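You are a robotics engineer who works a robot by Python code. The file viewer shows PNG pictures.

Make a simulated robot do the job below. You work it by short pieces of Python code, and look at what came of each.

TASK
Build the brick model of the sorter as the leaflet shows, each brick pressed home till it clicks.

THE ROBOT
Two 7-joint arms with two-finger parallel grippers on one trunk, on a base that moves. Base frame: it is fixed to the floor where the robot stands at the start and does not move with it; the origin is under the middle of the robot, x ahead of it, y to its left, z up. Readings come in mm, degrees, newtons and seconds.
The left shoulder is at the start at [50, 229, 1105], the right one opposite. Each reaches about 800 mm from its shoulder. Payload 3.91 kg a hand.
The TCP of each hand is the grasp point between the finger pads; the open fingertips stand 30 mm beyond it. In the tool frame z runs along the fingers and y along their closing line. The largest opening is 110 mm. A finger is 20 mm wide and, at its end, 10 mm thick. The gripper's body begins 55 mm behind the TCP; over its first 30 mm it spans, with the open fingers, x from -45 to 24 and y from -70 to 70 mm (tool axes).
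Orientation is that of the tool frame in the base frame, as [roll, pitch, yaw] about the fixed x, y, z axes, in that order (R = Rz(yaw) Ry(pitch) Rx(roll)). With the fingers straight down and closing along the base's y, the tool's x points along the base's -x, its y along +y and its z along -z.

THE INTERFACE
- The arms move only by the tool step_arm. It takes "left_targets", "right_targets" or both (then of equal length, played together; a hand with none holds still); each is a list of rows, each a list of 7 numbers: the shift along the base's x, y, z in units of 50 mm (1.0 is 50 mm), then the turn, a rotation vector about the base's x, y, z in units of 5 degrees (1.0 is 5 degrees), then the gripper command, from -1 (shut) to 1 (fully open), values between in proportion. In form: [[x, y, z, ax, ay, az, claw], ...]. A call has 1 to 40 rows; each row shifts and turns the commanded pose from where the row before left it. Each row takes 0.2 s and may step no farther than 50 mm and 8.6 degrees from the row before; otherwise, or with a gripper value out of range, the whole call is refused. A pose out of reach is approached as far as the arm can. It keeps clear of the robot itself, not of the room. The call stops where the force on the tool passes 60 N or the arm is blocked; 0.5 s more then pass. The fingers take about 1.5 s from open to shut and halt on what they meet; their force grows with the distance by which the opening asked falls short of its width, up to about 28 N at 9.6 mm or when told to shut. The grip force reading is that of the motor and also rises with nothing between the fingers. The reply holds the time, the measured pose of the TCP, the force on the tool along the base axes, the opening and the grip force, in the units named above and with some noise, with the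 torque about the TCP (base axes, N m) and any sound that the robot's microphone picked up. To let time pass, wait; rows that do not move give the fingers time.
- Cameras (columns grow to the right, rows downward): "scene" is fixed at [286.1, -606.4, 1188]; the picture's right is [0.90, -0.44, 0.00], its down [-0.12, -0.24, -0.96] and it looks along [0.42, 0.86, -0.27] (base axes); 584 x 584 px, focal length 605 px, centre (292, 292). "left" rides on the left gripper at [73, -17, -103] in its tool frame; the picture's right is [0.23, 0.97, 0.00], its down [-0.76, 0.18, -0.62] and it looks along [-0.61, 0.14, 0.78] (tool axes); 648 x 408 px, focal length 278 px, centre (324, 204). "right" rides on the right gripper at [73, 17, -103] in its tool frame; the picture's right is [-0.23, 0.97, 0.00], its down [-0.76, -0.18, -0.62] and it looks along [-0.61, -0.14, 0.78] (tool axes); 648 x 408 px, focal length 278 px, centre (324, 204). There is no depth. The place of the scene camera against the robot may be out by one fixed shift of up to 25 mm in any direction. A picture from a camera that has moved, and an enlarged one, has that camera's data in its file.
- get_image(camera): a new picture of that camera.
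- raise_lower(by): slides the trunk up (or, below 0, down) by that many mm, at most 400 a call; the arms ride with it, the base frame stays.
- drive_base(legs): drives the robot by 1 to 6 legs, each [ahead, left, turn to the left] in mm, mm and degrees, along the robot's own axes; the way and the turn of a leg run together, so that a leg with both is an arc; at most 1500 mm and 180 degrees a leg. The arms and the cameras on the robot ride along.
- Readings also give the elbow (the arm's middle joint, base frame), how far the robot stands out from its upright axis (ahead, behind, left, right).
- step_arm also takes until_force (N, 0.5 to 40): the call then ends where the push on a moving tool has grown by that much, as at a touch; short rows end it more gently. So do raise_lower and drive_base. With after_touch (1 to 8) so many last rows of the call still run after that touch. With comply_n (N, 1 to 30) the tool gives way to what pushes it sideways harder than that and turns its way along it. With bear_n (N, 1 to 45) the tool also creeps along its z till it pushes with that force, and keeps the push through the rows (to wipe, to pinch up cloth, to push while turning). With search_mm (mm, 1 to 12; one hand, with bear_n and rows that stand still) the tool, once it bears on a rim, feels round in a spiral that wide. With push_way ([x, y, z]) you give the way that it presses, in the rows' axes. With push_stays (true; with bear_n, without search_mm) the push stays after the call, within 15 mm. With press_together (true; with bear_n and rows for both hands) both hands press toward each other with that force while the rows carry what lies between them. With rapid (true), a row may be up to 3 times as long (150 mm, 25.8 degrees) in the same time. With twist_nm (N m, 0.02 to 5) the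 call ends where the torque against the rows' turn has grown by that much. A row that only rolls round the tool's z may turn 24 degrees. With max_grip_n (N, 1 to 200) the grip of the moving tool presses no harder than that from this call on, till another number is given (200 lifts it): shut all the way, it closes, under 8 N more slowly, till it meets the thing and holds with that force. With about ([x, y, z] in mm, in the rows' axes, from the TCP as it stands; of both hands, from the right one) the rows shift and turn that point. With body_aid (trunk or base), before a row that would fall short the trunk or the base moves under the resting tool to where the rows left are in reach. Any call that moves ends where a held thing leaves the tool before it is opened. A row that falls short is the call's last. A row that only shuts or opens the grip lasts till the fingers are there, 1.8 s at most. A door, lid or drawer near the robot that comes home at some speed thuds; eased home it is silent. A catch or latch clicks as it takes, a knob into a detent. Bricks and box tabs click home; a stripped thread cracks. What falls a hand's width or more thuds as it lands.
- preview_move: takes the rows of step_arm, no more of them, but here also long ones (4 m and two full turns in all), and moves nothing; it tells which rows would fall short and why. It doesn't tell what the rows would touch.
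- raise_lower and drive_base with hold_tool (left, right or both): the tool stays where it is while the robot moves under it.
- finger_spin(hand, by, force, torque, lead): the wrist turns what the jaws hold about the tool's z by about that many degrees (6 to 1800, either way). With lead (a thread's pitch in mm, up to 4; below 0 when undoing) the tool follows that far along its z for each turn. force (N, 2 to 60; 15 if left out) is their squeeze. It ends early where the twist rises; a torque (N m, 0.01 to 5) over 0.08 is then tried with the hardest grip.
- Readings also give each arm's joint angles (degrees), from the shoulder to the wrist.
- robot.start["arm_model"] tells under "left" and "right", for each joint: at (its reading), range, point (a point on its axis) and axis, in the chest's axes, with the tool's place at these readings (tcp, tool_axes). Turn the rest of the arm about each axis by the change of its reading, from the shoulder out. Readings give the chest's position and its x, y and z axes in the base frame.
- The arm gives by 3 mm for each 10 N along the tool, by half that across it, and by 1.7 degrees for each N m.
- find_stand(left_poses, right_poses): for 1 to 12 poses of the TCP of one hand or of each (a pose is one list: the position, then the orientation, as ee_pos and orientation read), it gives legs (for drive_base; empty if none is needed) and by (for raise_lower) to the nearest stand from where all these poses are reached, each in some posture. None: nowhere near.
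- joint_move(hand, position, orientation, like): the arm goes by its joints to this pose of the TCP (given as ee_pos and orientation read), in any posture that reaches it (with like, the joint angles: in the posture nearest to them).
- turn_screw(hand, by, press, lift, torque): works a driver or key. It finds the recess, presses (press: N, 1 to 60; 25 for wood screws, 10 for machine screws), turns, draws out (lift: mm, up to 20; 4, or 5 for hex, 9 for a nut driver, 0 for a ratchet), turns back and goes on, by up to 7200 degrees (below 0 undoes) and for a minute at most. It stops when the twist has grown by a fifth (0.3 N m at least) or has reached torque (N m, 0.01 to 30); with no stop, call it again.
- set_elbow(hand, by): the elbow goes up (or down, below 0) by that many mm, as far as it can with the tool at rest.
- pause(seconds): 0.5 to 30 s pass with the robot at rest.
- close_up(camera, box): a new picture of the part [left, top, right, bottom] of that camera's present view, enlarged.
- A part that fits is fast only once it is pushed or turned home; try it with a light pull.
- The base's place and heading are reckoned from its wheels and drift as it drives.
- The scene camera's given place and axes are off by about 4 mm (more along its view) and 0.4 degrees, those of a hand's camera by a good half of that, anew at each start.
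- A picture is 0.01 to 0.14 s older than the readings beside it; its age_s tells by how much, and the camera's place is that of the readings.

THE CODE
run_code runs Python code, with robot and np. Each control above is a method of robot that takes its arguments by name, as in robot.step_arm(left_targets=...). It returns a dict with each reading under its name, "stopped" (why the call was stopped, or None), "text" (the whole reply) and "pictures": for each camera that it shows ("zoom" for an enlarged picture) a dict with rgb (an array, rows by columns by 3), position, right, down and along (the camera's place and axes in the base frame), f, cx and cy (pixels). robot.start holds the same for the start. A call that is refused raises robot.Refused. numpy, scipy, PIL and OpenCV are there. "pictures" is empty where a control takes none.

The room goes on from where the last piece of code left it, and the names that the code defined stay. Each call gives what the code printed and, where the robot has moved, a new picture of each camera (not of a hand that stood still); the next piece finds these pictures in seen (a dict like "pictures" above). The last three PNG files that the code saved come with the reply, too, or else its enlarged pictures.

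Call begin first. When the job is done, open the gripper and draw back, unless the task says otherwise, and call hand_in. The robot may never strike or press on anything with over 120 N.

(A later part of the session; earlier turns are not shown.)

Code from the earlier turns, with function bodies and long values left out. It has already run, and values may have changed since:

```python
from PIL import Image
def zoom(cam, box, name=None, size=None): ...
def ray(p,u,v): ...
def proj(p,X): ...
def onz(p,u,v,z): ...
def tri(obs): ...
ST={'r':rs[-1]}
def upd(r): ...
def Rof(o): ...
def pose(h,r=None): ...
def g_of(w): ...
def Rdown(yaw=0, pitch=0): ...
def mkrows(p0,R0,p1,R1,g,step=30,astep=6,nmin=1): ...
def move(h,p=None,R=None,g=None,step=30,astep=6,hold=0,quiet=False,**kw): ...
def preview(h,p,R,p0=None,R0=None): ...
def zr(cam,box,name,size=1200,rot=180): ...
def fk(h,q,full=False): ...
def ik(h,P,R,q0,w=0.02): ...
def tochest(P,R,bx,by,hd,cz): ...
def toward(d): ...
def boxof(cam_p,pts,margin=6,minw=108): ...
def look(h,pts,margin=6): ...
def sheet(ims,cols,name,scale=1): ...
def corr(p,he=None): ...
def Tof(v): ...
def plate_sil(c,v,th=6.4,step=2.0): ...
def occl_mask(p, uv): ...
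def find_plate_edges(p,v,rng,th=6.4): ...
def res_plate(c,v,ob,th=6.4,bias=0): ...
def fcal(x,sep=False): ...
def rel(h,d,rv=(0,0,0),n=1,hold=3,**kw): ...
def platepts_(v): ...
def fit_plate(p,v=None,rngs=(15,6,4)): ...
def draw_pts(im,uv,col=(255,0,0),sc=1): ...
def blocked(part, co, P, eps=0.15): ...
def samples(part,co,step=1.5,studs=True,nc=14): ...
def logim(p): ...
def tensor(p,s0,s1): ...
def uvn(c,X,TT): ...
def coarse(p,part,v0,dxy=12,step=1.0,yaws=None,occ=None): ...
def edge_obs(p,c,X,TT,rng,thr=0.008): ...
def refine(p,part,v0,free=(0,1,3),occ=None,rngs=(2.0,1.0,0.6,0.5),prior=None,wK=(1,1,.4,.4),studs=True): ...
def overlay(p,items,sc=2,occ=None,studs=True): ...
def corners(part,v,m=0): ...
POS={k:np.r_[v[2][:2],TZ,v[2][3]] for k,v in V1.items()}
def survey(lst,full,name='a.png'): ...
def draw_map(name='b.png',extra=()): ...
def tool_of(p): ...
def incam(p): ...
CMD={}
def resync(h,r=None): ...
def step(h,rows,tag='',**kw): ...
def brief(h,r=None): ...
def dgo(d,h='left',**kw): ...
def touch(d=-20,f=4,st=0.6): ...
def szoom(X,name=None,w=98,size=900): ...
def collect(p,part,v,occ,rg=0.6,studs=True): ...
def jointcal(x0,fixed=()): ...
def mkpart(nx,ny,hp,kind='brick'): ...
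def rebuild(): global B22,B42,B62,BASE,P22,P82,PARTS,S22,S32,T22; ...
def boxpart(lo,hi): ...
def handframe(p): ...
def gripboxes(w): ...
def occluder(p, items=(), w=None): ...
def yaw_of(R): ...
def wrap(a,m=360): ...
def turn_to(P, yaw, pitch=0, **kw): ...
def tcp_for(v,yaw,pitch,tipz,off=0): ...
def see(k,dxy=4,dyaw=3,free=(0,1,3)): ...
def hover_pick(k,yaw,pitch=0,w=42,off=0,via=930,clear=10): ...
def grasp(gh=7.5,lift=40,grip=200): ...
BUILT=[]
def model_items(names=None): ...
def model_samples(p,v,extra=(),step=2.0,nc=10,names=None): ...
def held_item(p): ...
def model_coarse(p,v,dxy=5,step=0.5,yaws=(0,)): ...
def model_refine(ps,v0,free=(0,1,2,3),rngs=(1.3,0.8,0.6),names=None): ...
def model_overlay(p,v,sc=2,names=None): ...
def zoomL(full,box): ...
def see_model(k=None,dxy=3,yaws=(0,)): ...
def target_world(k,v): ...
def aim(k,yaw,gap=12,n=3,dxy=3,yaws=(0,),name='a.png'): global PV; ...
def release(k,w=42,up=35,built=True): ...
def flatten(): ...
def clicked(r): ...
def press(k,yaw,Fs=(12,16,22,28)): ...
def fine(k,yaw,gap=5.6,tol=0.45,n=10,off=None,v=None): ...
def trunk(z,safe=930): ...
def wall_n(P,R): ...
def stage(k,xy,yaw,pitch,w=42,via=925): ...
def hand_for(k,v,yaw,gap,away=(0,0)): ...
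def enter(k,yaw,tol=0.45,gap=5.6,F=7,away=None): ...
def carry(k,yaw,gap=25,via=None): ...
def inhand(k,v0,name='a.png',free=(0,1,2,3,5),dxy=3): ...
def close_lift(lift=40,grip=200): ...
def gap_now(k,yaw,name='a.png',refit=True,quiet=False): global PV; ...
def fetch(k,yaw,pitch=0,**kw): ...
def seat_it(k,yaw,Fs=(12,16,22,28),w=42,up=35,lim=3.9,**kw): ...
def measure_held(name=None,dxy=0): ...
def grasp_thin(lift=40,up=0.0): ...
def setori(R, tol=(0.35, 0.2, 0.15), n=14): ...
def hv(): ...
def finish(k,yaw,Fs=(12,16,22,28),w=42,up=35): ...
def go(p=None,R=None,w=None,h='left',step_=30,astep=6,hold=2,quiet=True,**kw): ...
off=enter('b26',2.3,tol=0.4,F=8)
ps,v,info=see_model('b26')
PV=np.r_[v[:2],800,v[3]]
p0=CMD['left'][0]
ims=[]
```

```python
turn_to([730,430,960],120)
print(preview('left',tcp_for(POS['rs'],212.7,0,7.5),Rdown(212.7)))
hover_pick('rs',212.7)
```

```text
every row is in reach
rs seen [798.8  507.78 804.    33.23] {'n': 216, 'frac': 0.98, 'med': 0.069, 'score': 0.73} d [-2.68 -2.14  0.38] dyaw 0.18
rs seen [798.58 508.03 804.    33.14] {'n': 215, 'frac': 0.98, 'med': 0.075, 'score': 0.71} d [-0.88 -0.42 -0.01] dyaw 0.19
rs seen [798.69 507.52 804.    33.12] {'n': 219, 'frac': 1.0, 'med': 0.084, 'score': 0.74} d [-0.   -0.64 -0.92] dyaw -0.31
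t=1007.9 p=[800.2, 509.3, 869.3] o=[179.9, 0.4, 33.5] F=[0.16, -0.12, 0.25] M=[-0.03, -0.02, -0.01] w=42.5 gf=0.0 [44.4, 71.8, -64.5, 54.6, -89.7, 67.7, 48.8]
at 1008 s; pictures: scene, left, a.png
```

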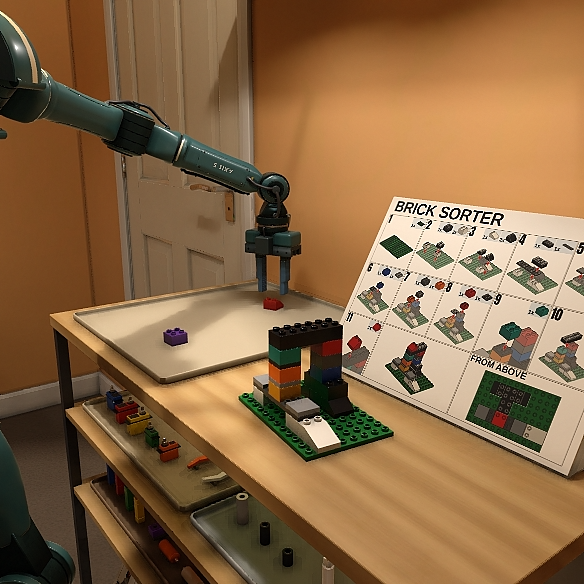

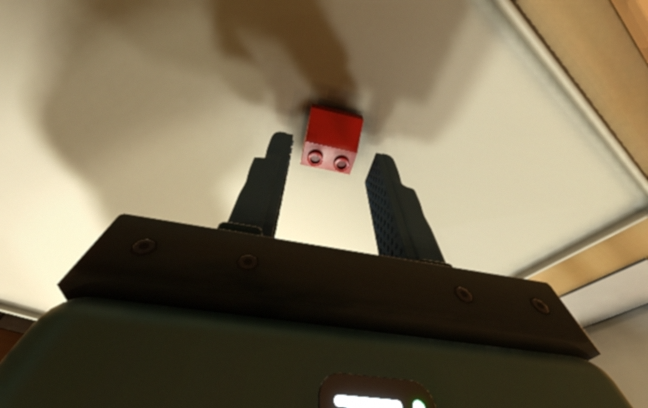

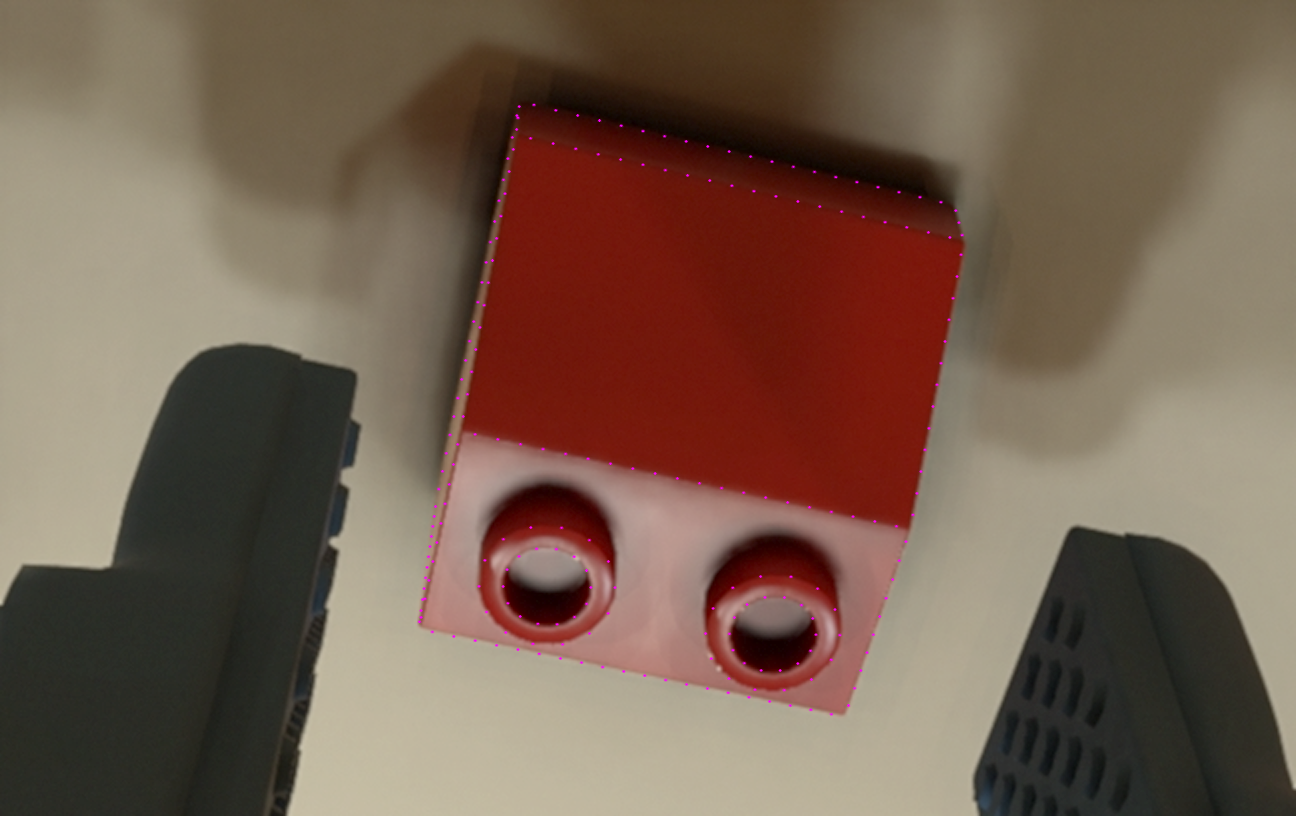

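```python
grasp(6.5)
p0=CMD['left'][0]; go([p0[0],p0[1],940],hold=0)
turn_to([700,400,995],100); turn_to([620,280,995],20)
carry('rs',2.3,gap=25,via=995)
aim('rs',2.3,gap=11,n=3,dxy=6,yaws=(-1,-.5,0,.5,1),name='b.png')
szoom(target_world('rs',PV)[1]+[10,0,5],'c.png')
```

```text
closed t=1011.3 p=[796.9, 507.6, 839.4] o=[-180.0, 0.0, 33.0] F=[0.14, 0.12, 0.18] M=[-0.02, -0.01, 0.0] w=30.7 gf=27.9
lifted t=1013.3 p=[797.5, 507.8, 880.2] o=[-180.0, 0.0, 33.0] F=[-0.21, -0.28, 0.41] M=[-0.02, 0.01, 0.02] w=30.7 gf=28.1 expected [  -1.46    0.    -35.4  -180.      0.     -0.  ]
   in hand [  -2.25   -0.21  -36.1  -179.89    0.     -0.  ] free pitch 0.51 0.066 0.99
carried t=1025.3 p=[598.2, 48.4, 981.8] o=[180.0, -0.1, -178.0] F=[-0.13, -0.51, 0.38] M=[-0.03, 0.04, 0.01] w=30.7 gf=28.2 [66.6, 30.8, -70.1, 89.7, -110.0, 96.9, -88.1]
plate [630.35  32.05 799.86   2.27] {'n': 3289, 'frac': 0.91, 'ne': 2029, 'mede': 0.176, 'med': 0.174, 'score': 0.62} d [  1.96  -0.17 -14.06] dr [ 0.   -0.1   0.16]
plate [631.42  31.28 801.07   2.26] {'n': 2931, 'frac': 0.82, 'ne': 1686, 'mede': 0.235, 'med': 0.291, 'score': 0.51} d [-1.47 -1.02  0.04] dr [-0.1  -0.1   0.15]
plate [630.15  30.07 799.85   2.21] {'n': 3122, 'frac': 0.92, 'ne': 1927, 'mede': 0.183, 'med': 0.175, 'score': 0.63} d [1.76 0.34 0.25] dr [0.29 0.31 0.2 ]
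at 1027 s; pictures: scene, left, a.png, b.png, c.png
```

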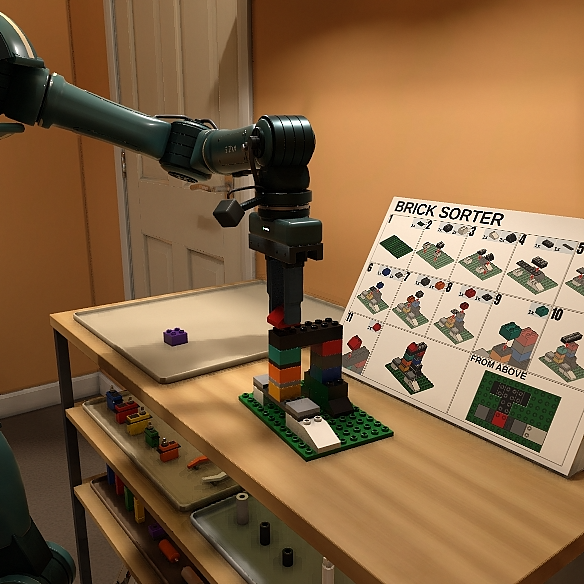

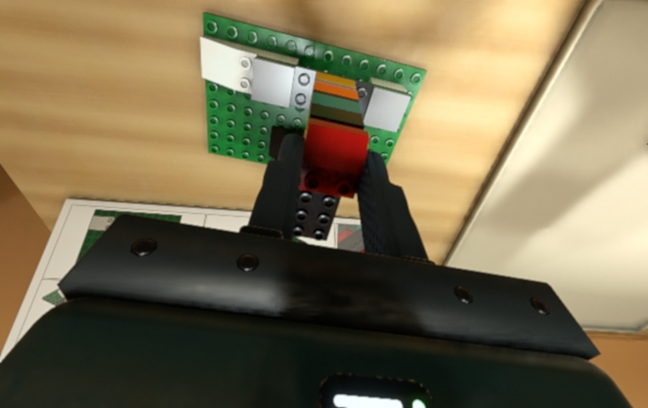

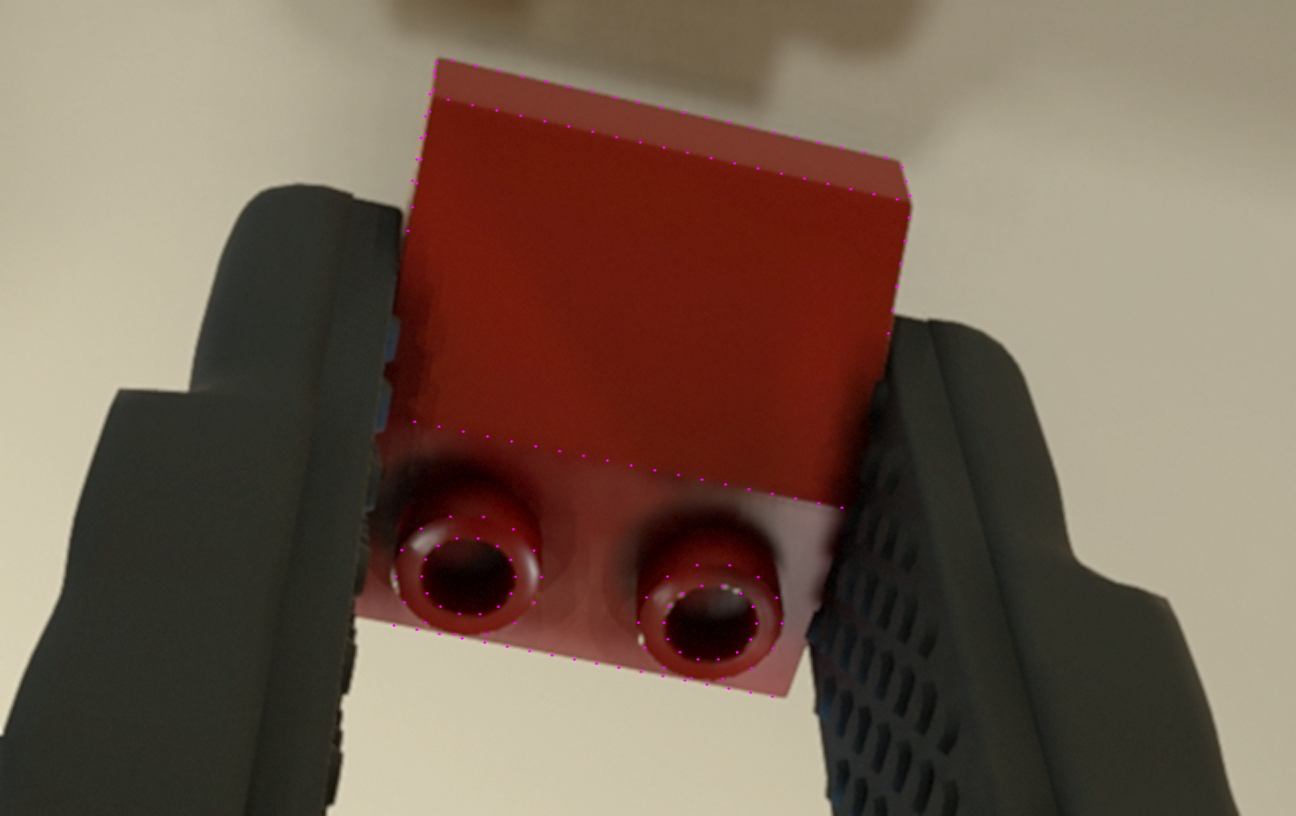

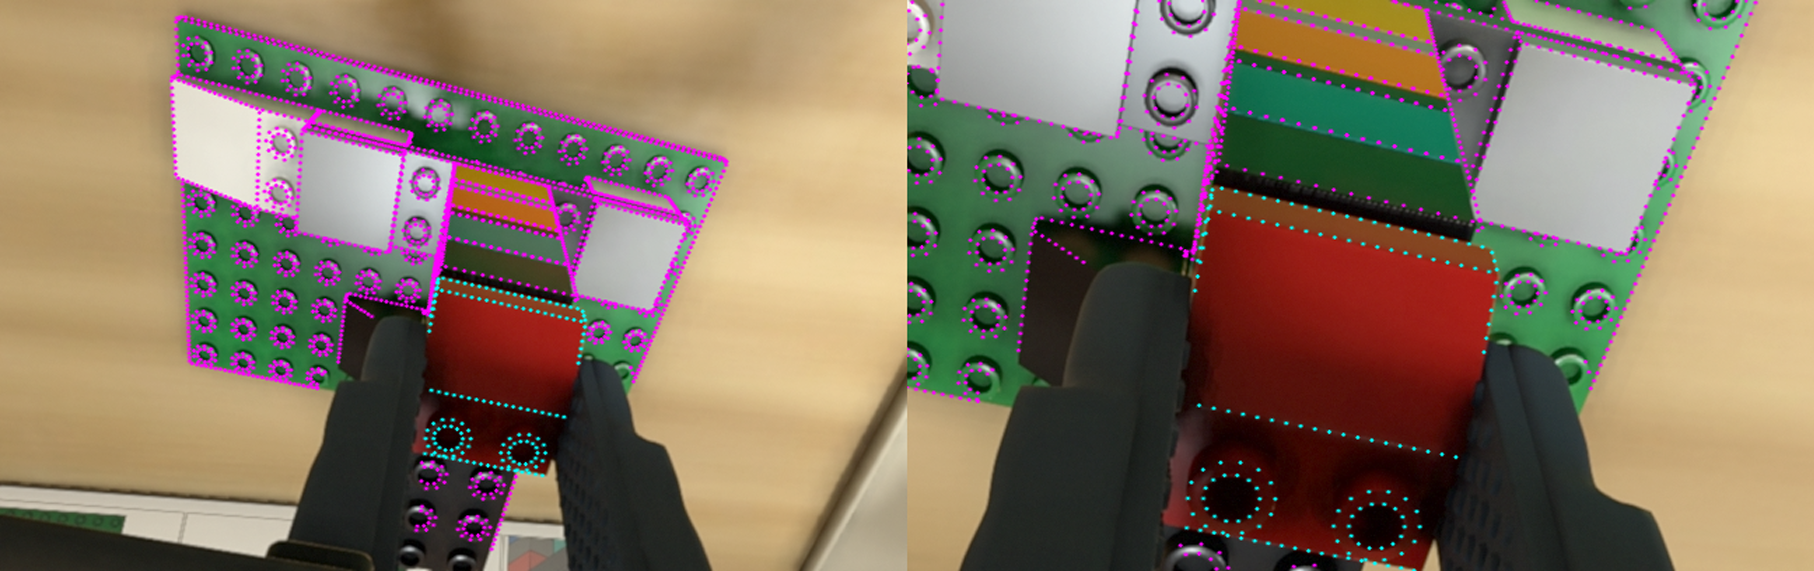

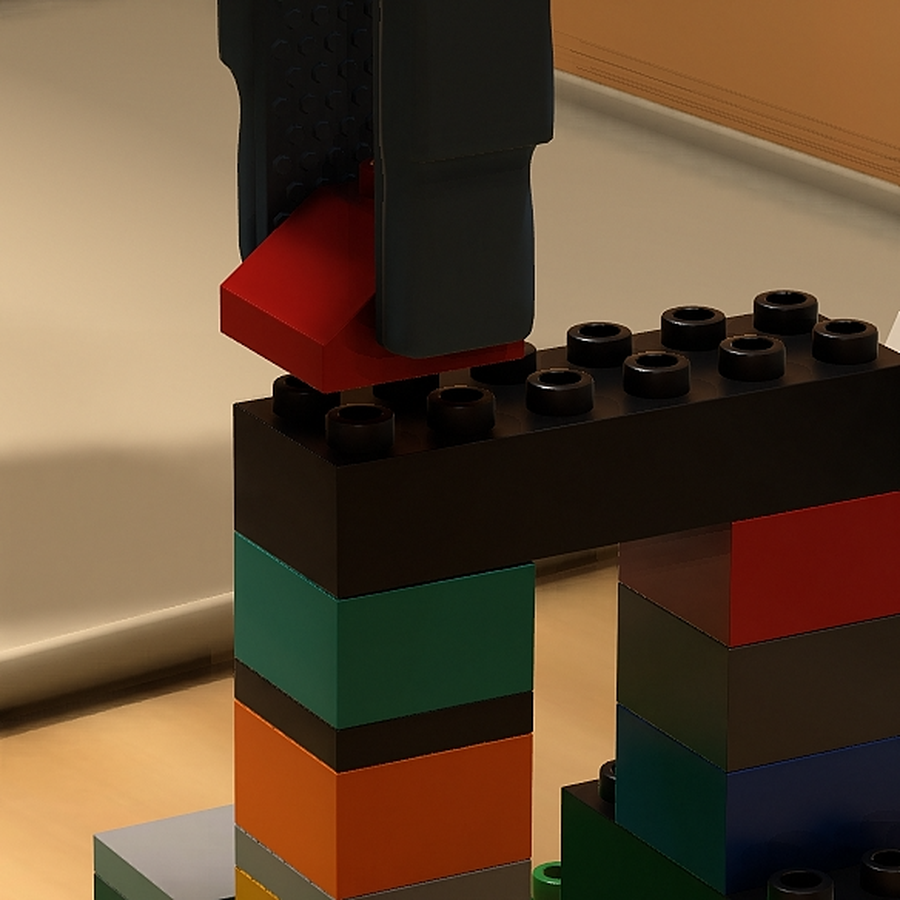

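```python
go(np.mean(ST['aims'],0)+[0.5,0,11],hold=3)
off=enter('rs',2.3,tol=0.4,F=7); print(off)
szoom(target_world('rs',PV)[1]+[10,0,5],'c.png')
```

```text
in hand [  -2.57   -0.43  -35.43 -179.85    0.     -0.  ] free pitch 0.69 0.078 1.0
   off seat [-0.26  0.16  6.11] dr [-0.17 -0.43 -0.11] plate [630.12  31.39 799.89   2.25] 0.14 0.63
entered t=1031.0 p=[599.7, 47.4, 960.2] o=[-179.8, 0.4, -177.9] F=[-0.05, 1.1, 5.56] M=[0.08, 0.0, 0.02] w=30.7 gf=28.1
   in hand [  -2.52   -0.33  -35.52 -179.91    0.     -0.  ] free pitch 0.81 0.078 0.99
   off seat [ 0.12 -0.26  2.8 ] dr [-0.21 -0.45  0.02] plate [629.85  32.3  799.71   2.1 ] 0.137 0.63
[ 0.116 -0.263  2.802]
at 1031 s; pictures: scene, left, a.png, c.png
```

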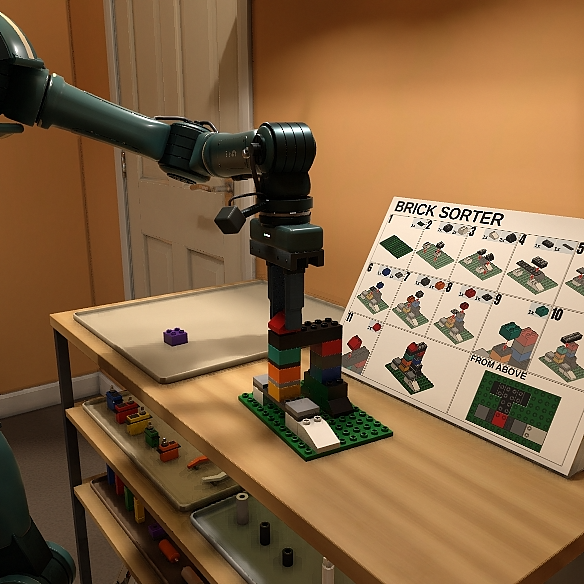

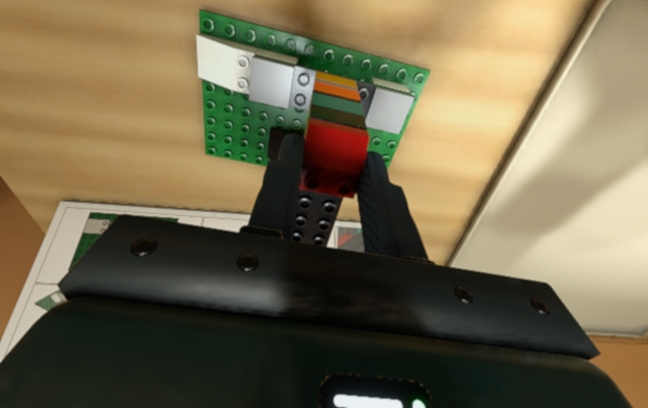

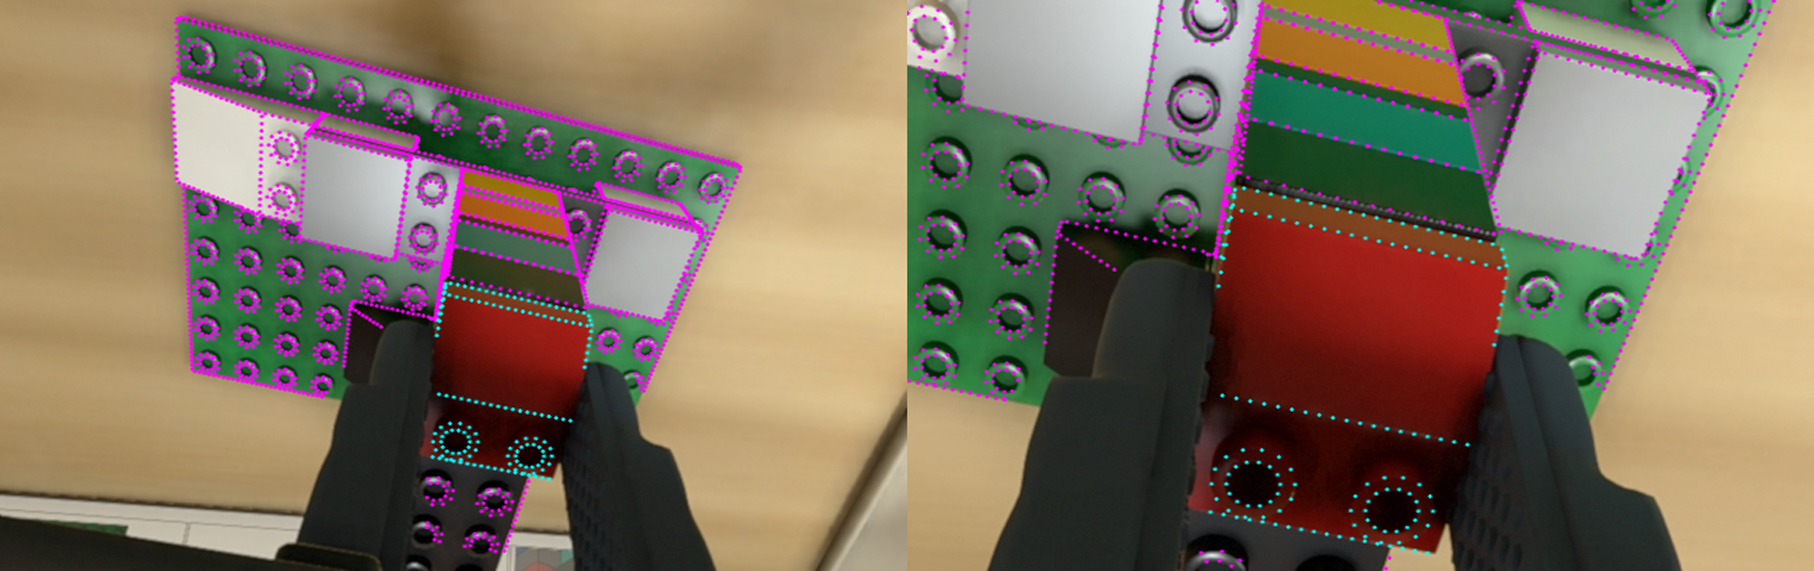

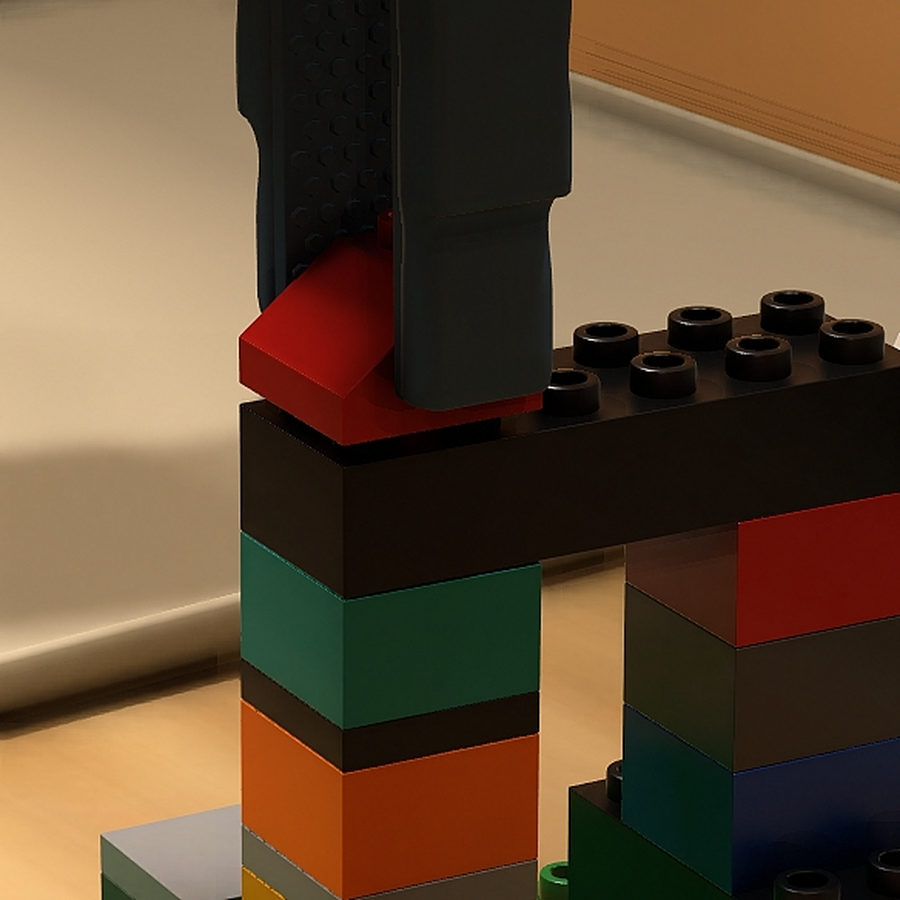

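```python
ok=press('rs',2.3,(12,16,22)); print(ok)
if ok:
    release('rs',44,60)
szoom(target_world('rs',PV)[1]+[10,0,5],'c.png')
```

```text
>>  ['heard: click']
press 12 t=1033.0 p=[599.9, 47.9, 957.0] o=[-179.7, 0.4, -177.9] F=[-0.05, 2.03, 9.65] M=[0.11, 0.04, 0.02] w=30.7 gf=28.4
   in hand [  -2.49   -0.33  -35.55 -179.91    0.     -0.  ] free pitch 0.78 0.074 0.99
   off seat [ 0.28 -0.39 -0.2 ] dr [-0.21 -0.4   0.04] plate [630.34  31.91 801.56   2.24] 0.149 0.62
True
eased t=1034.8 p=[599.9, 47.9, 957.1] o=[-179.8, 0.3, -177.9] F=[0.16, 0.71, 2.73] M=[-0.02, -0.01, 0.03] w=30.7 gf=27.8
opened t=1036.0 p=[600.4, 47.0, 957.4] o=[-179.8, 0.3, -178.0] F=[-0.16, -0.3, 0.57] M=[0.03, 0.04, -0.01] w=44.7 gf=0.1
raised t=1037.2 p=[600.5, 47.3, 978.1] o=[-179.7, 0.3, -177.8] F=[-0.5, 0.0, 0.4] M=[0.01, 0.02, 0.02] w=44.7 gf=0.0
at 1039 s; pictures: scene, left, a.png, c.png
```

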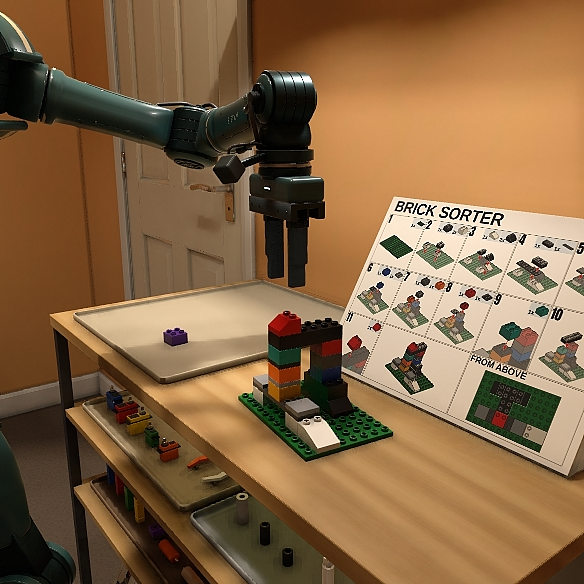

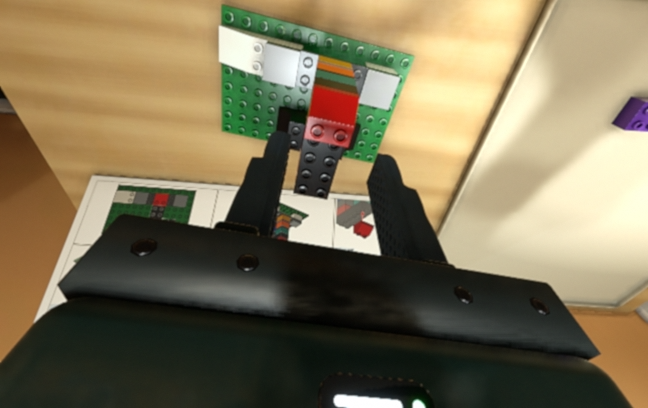

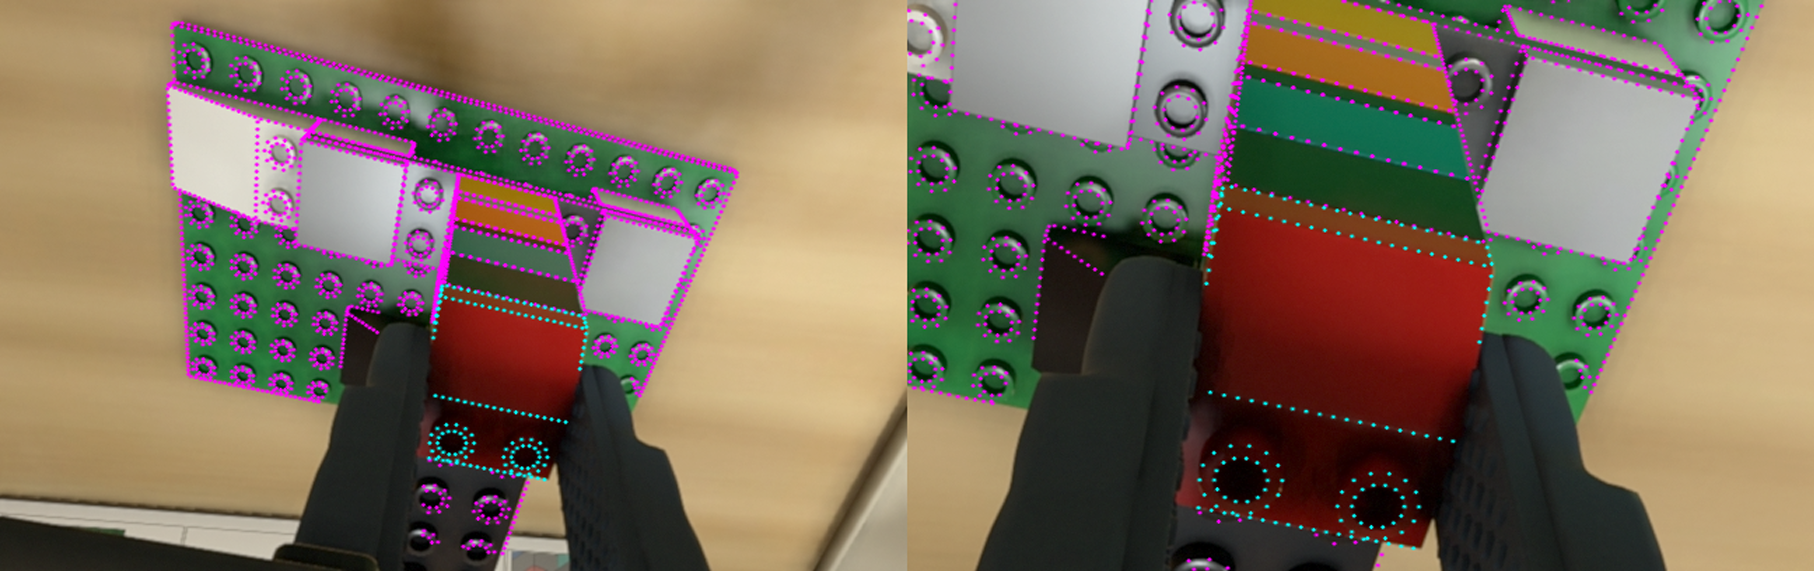

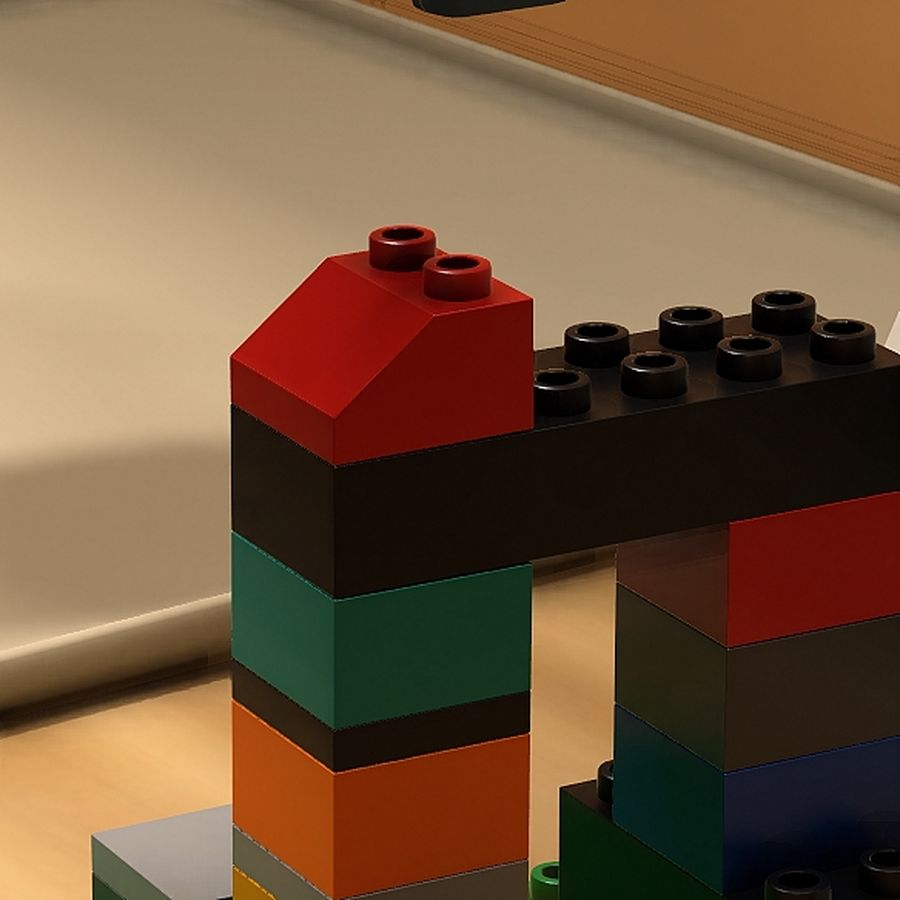

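```python
p0=CMD['left'][0]; print(p0)
turn_to([560,120,1030],5)
L=robot.get_image(camera='left')['pictures']['left']
zl=robot.close_up(camera='left',box=[120,20,400,196])['pictures']['zoom']['rgb']
turn_to([540,290,1050],15)
go(w=110,hold=8); print(brief('left'))
a=robot.close_up(camera='scene',box=[232,300,402,470])['pictures']['zoom']['rgb']
b=robot.close_up(camera='scene',box=[375,335,445,405])['pictures']['zoom']['rgb']
Image.fromarray(np.hstack([a,b]).astype(np.uint8)).resize((1752,876),Image.LANCZOS).save('a.png')
c=robot.close_up(camera='scene',box=[236,378,322,464])['pictures']['zoom']['rgb']
d=robot.close_up(camera='scene',box=[290,365,390,465])['pictures']['zoom']['rgb']
Image.fromarray(np.hstack([c,d]).astype(np.uint8)).resize((1752,876),Image.LANCZOS).save('b.png')
Image.fromarray(np.asarray(zl,np.uint8)).resize((1296,816),Image.LANCZOS).save('c.png')
print(BUILT,len(BUILT),list(POS), ST['r']['right_ee_pos'], ST['r']['right_gripper_width'])
```

```text
[ 600.42   47.3  1018.08]
t=1044.4 p=[541.4, 290.2, 1050.2] o=[-179.7, -0.1, -164.8] F=[-0.05, 0.07, -0.27] M=[0.01, 0.02, -0.01] w=110.0 gf=0.2
['w2', 'w1', 'blk', 'ws', 'bs1', 'bs2', 'p28', 'b24', 't1', 't2', 'yel', 'blue', 'gp', 'dg', 'org', 'bp', 'red', 'teal', 'b26', 'rs'] 20 ['pur'] [224.1, -104.2, 1245.3] 110.1
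at 1044 s; pictures: scene, left, a.png, b.png, c.png
```

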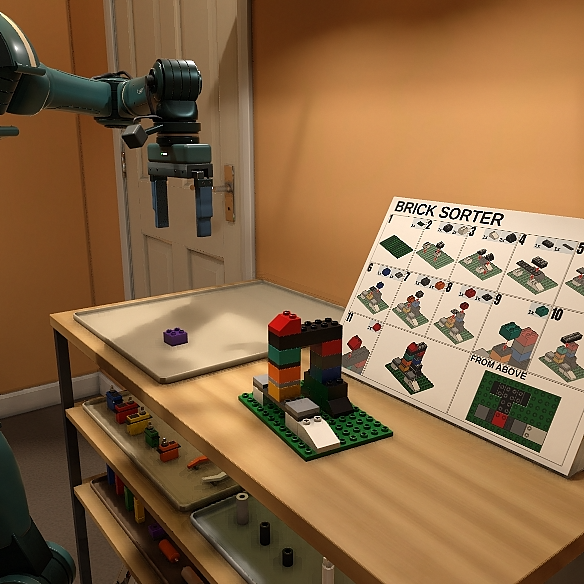

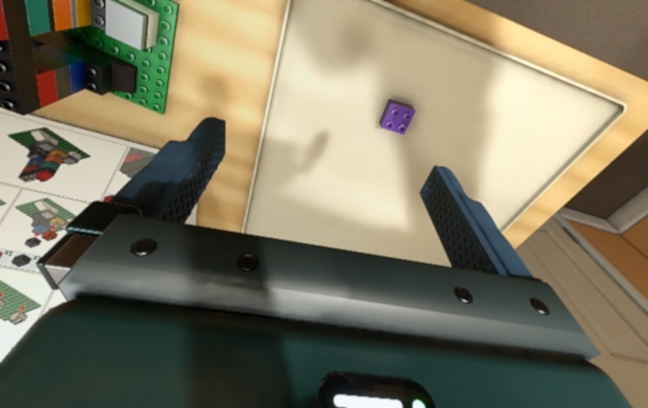

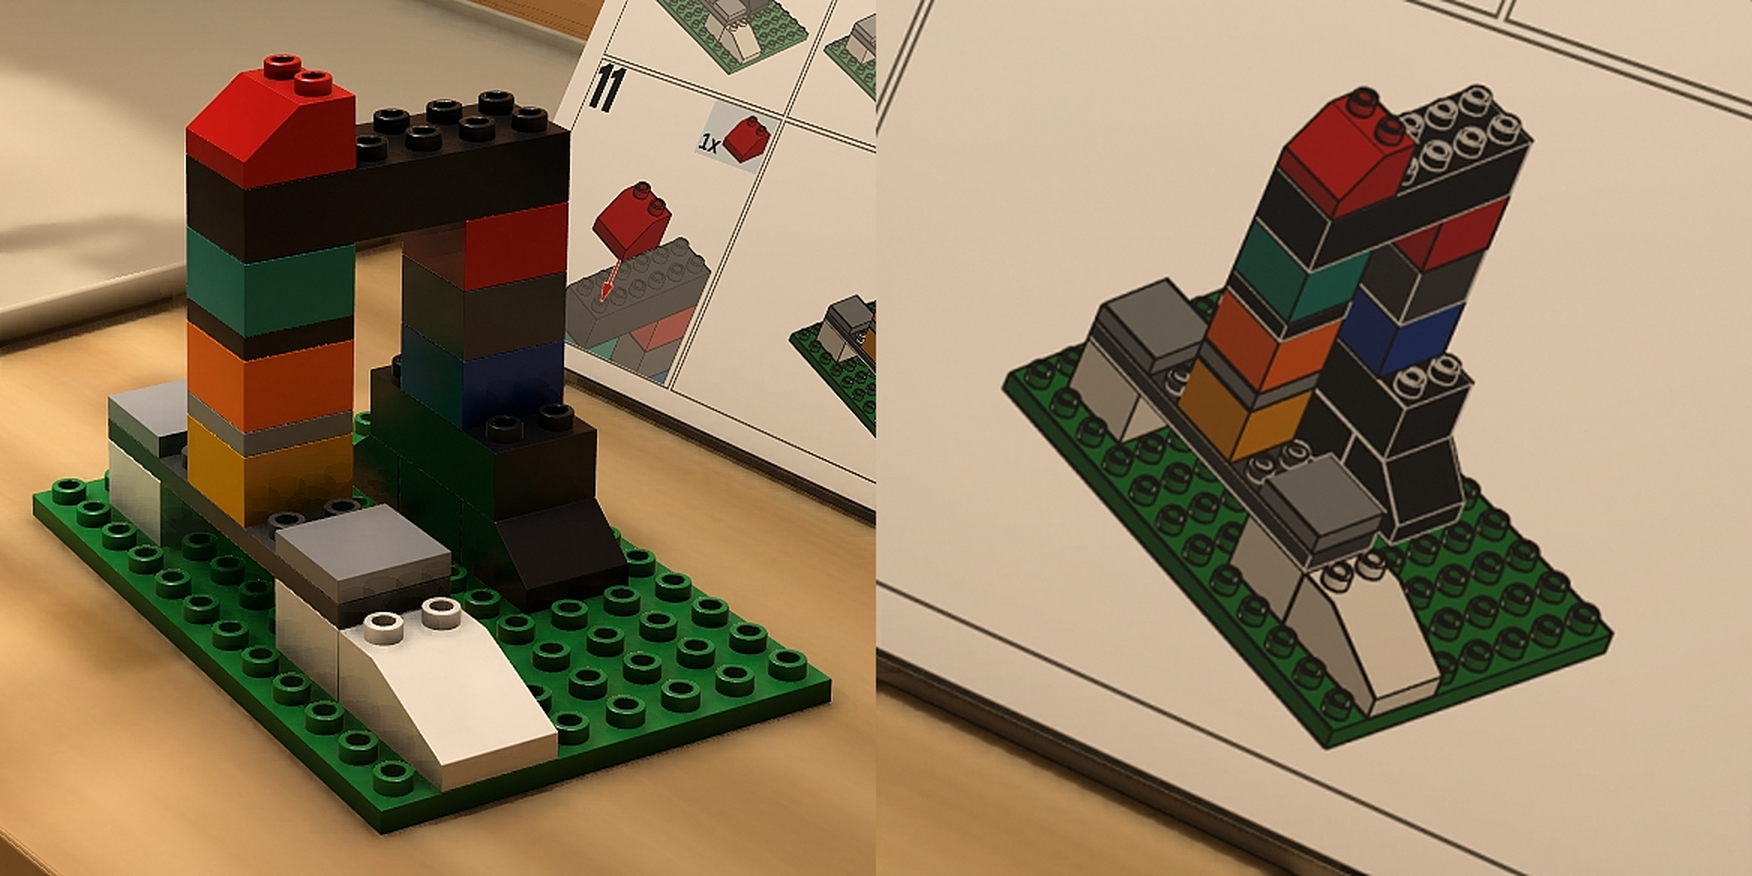

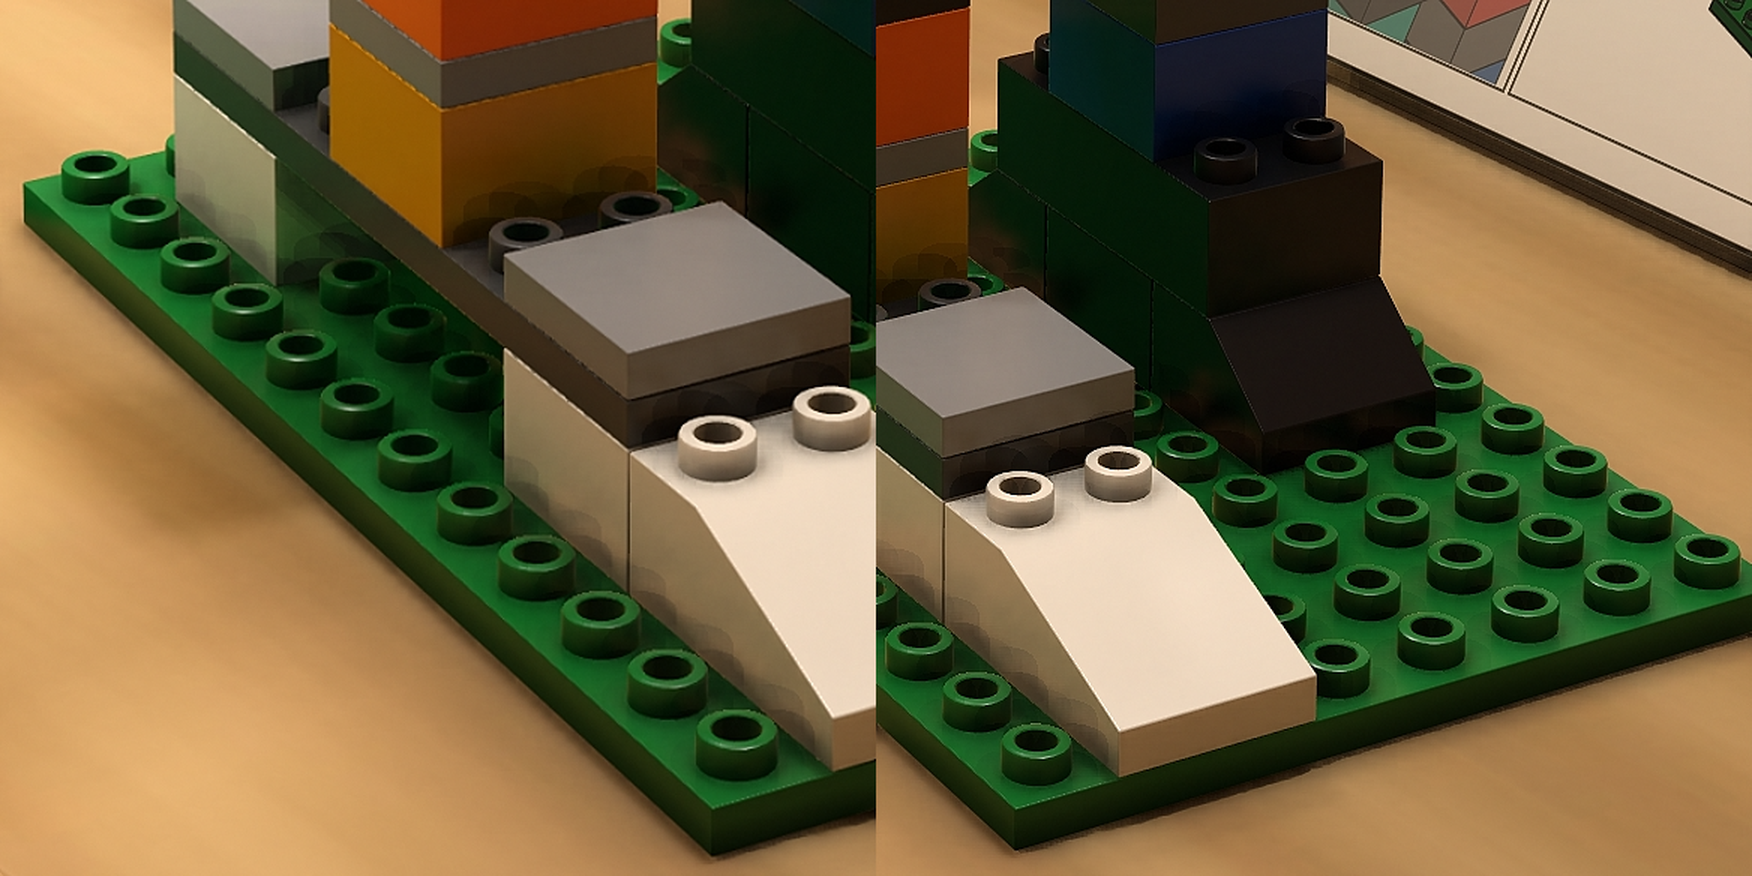

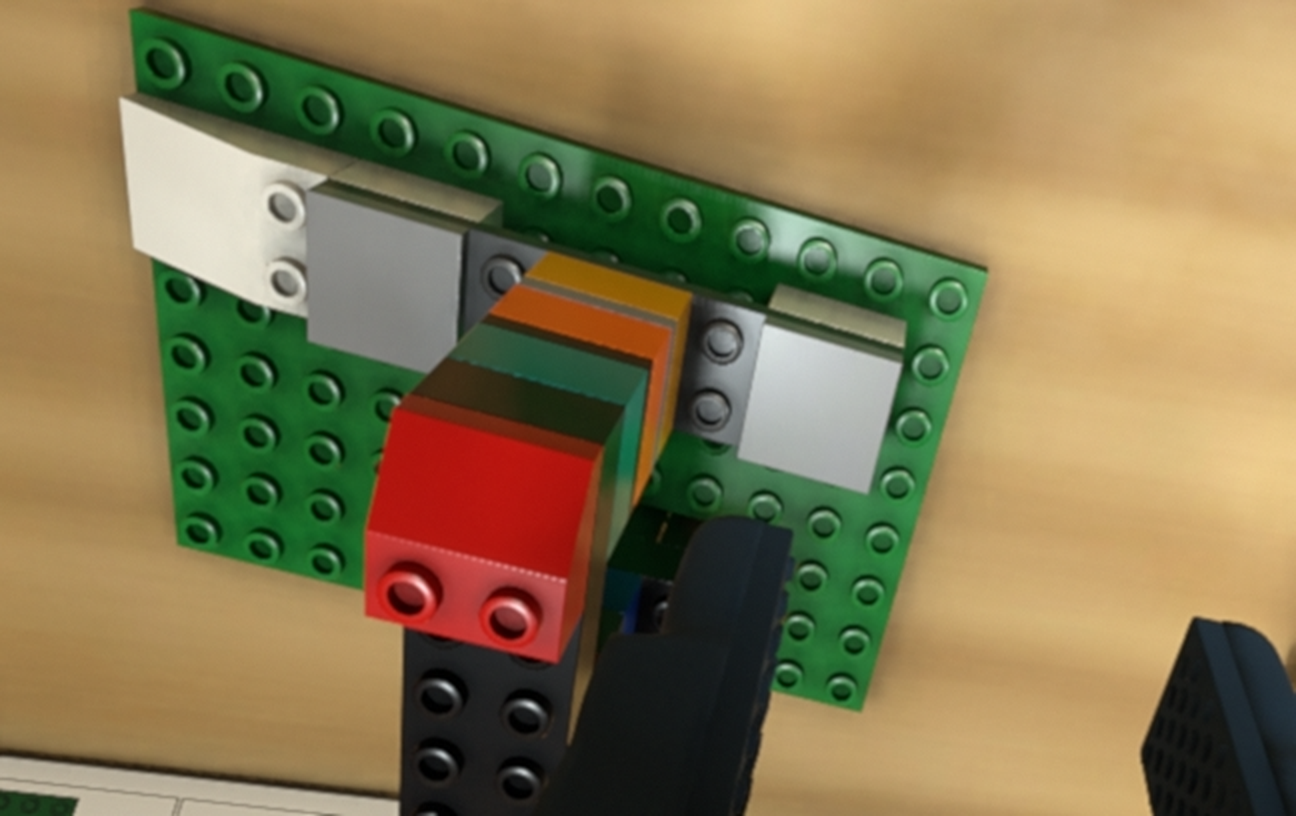

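Request:
hand_in()

```text
Handed in.
```

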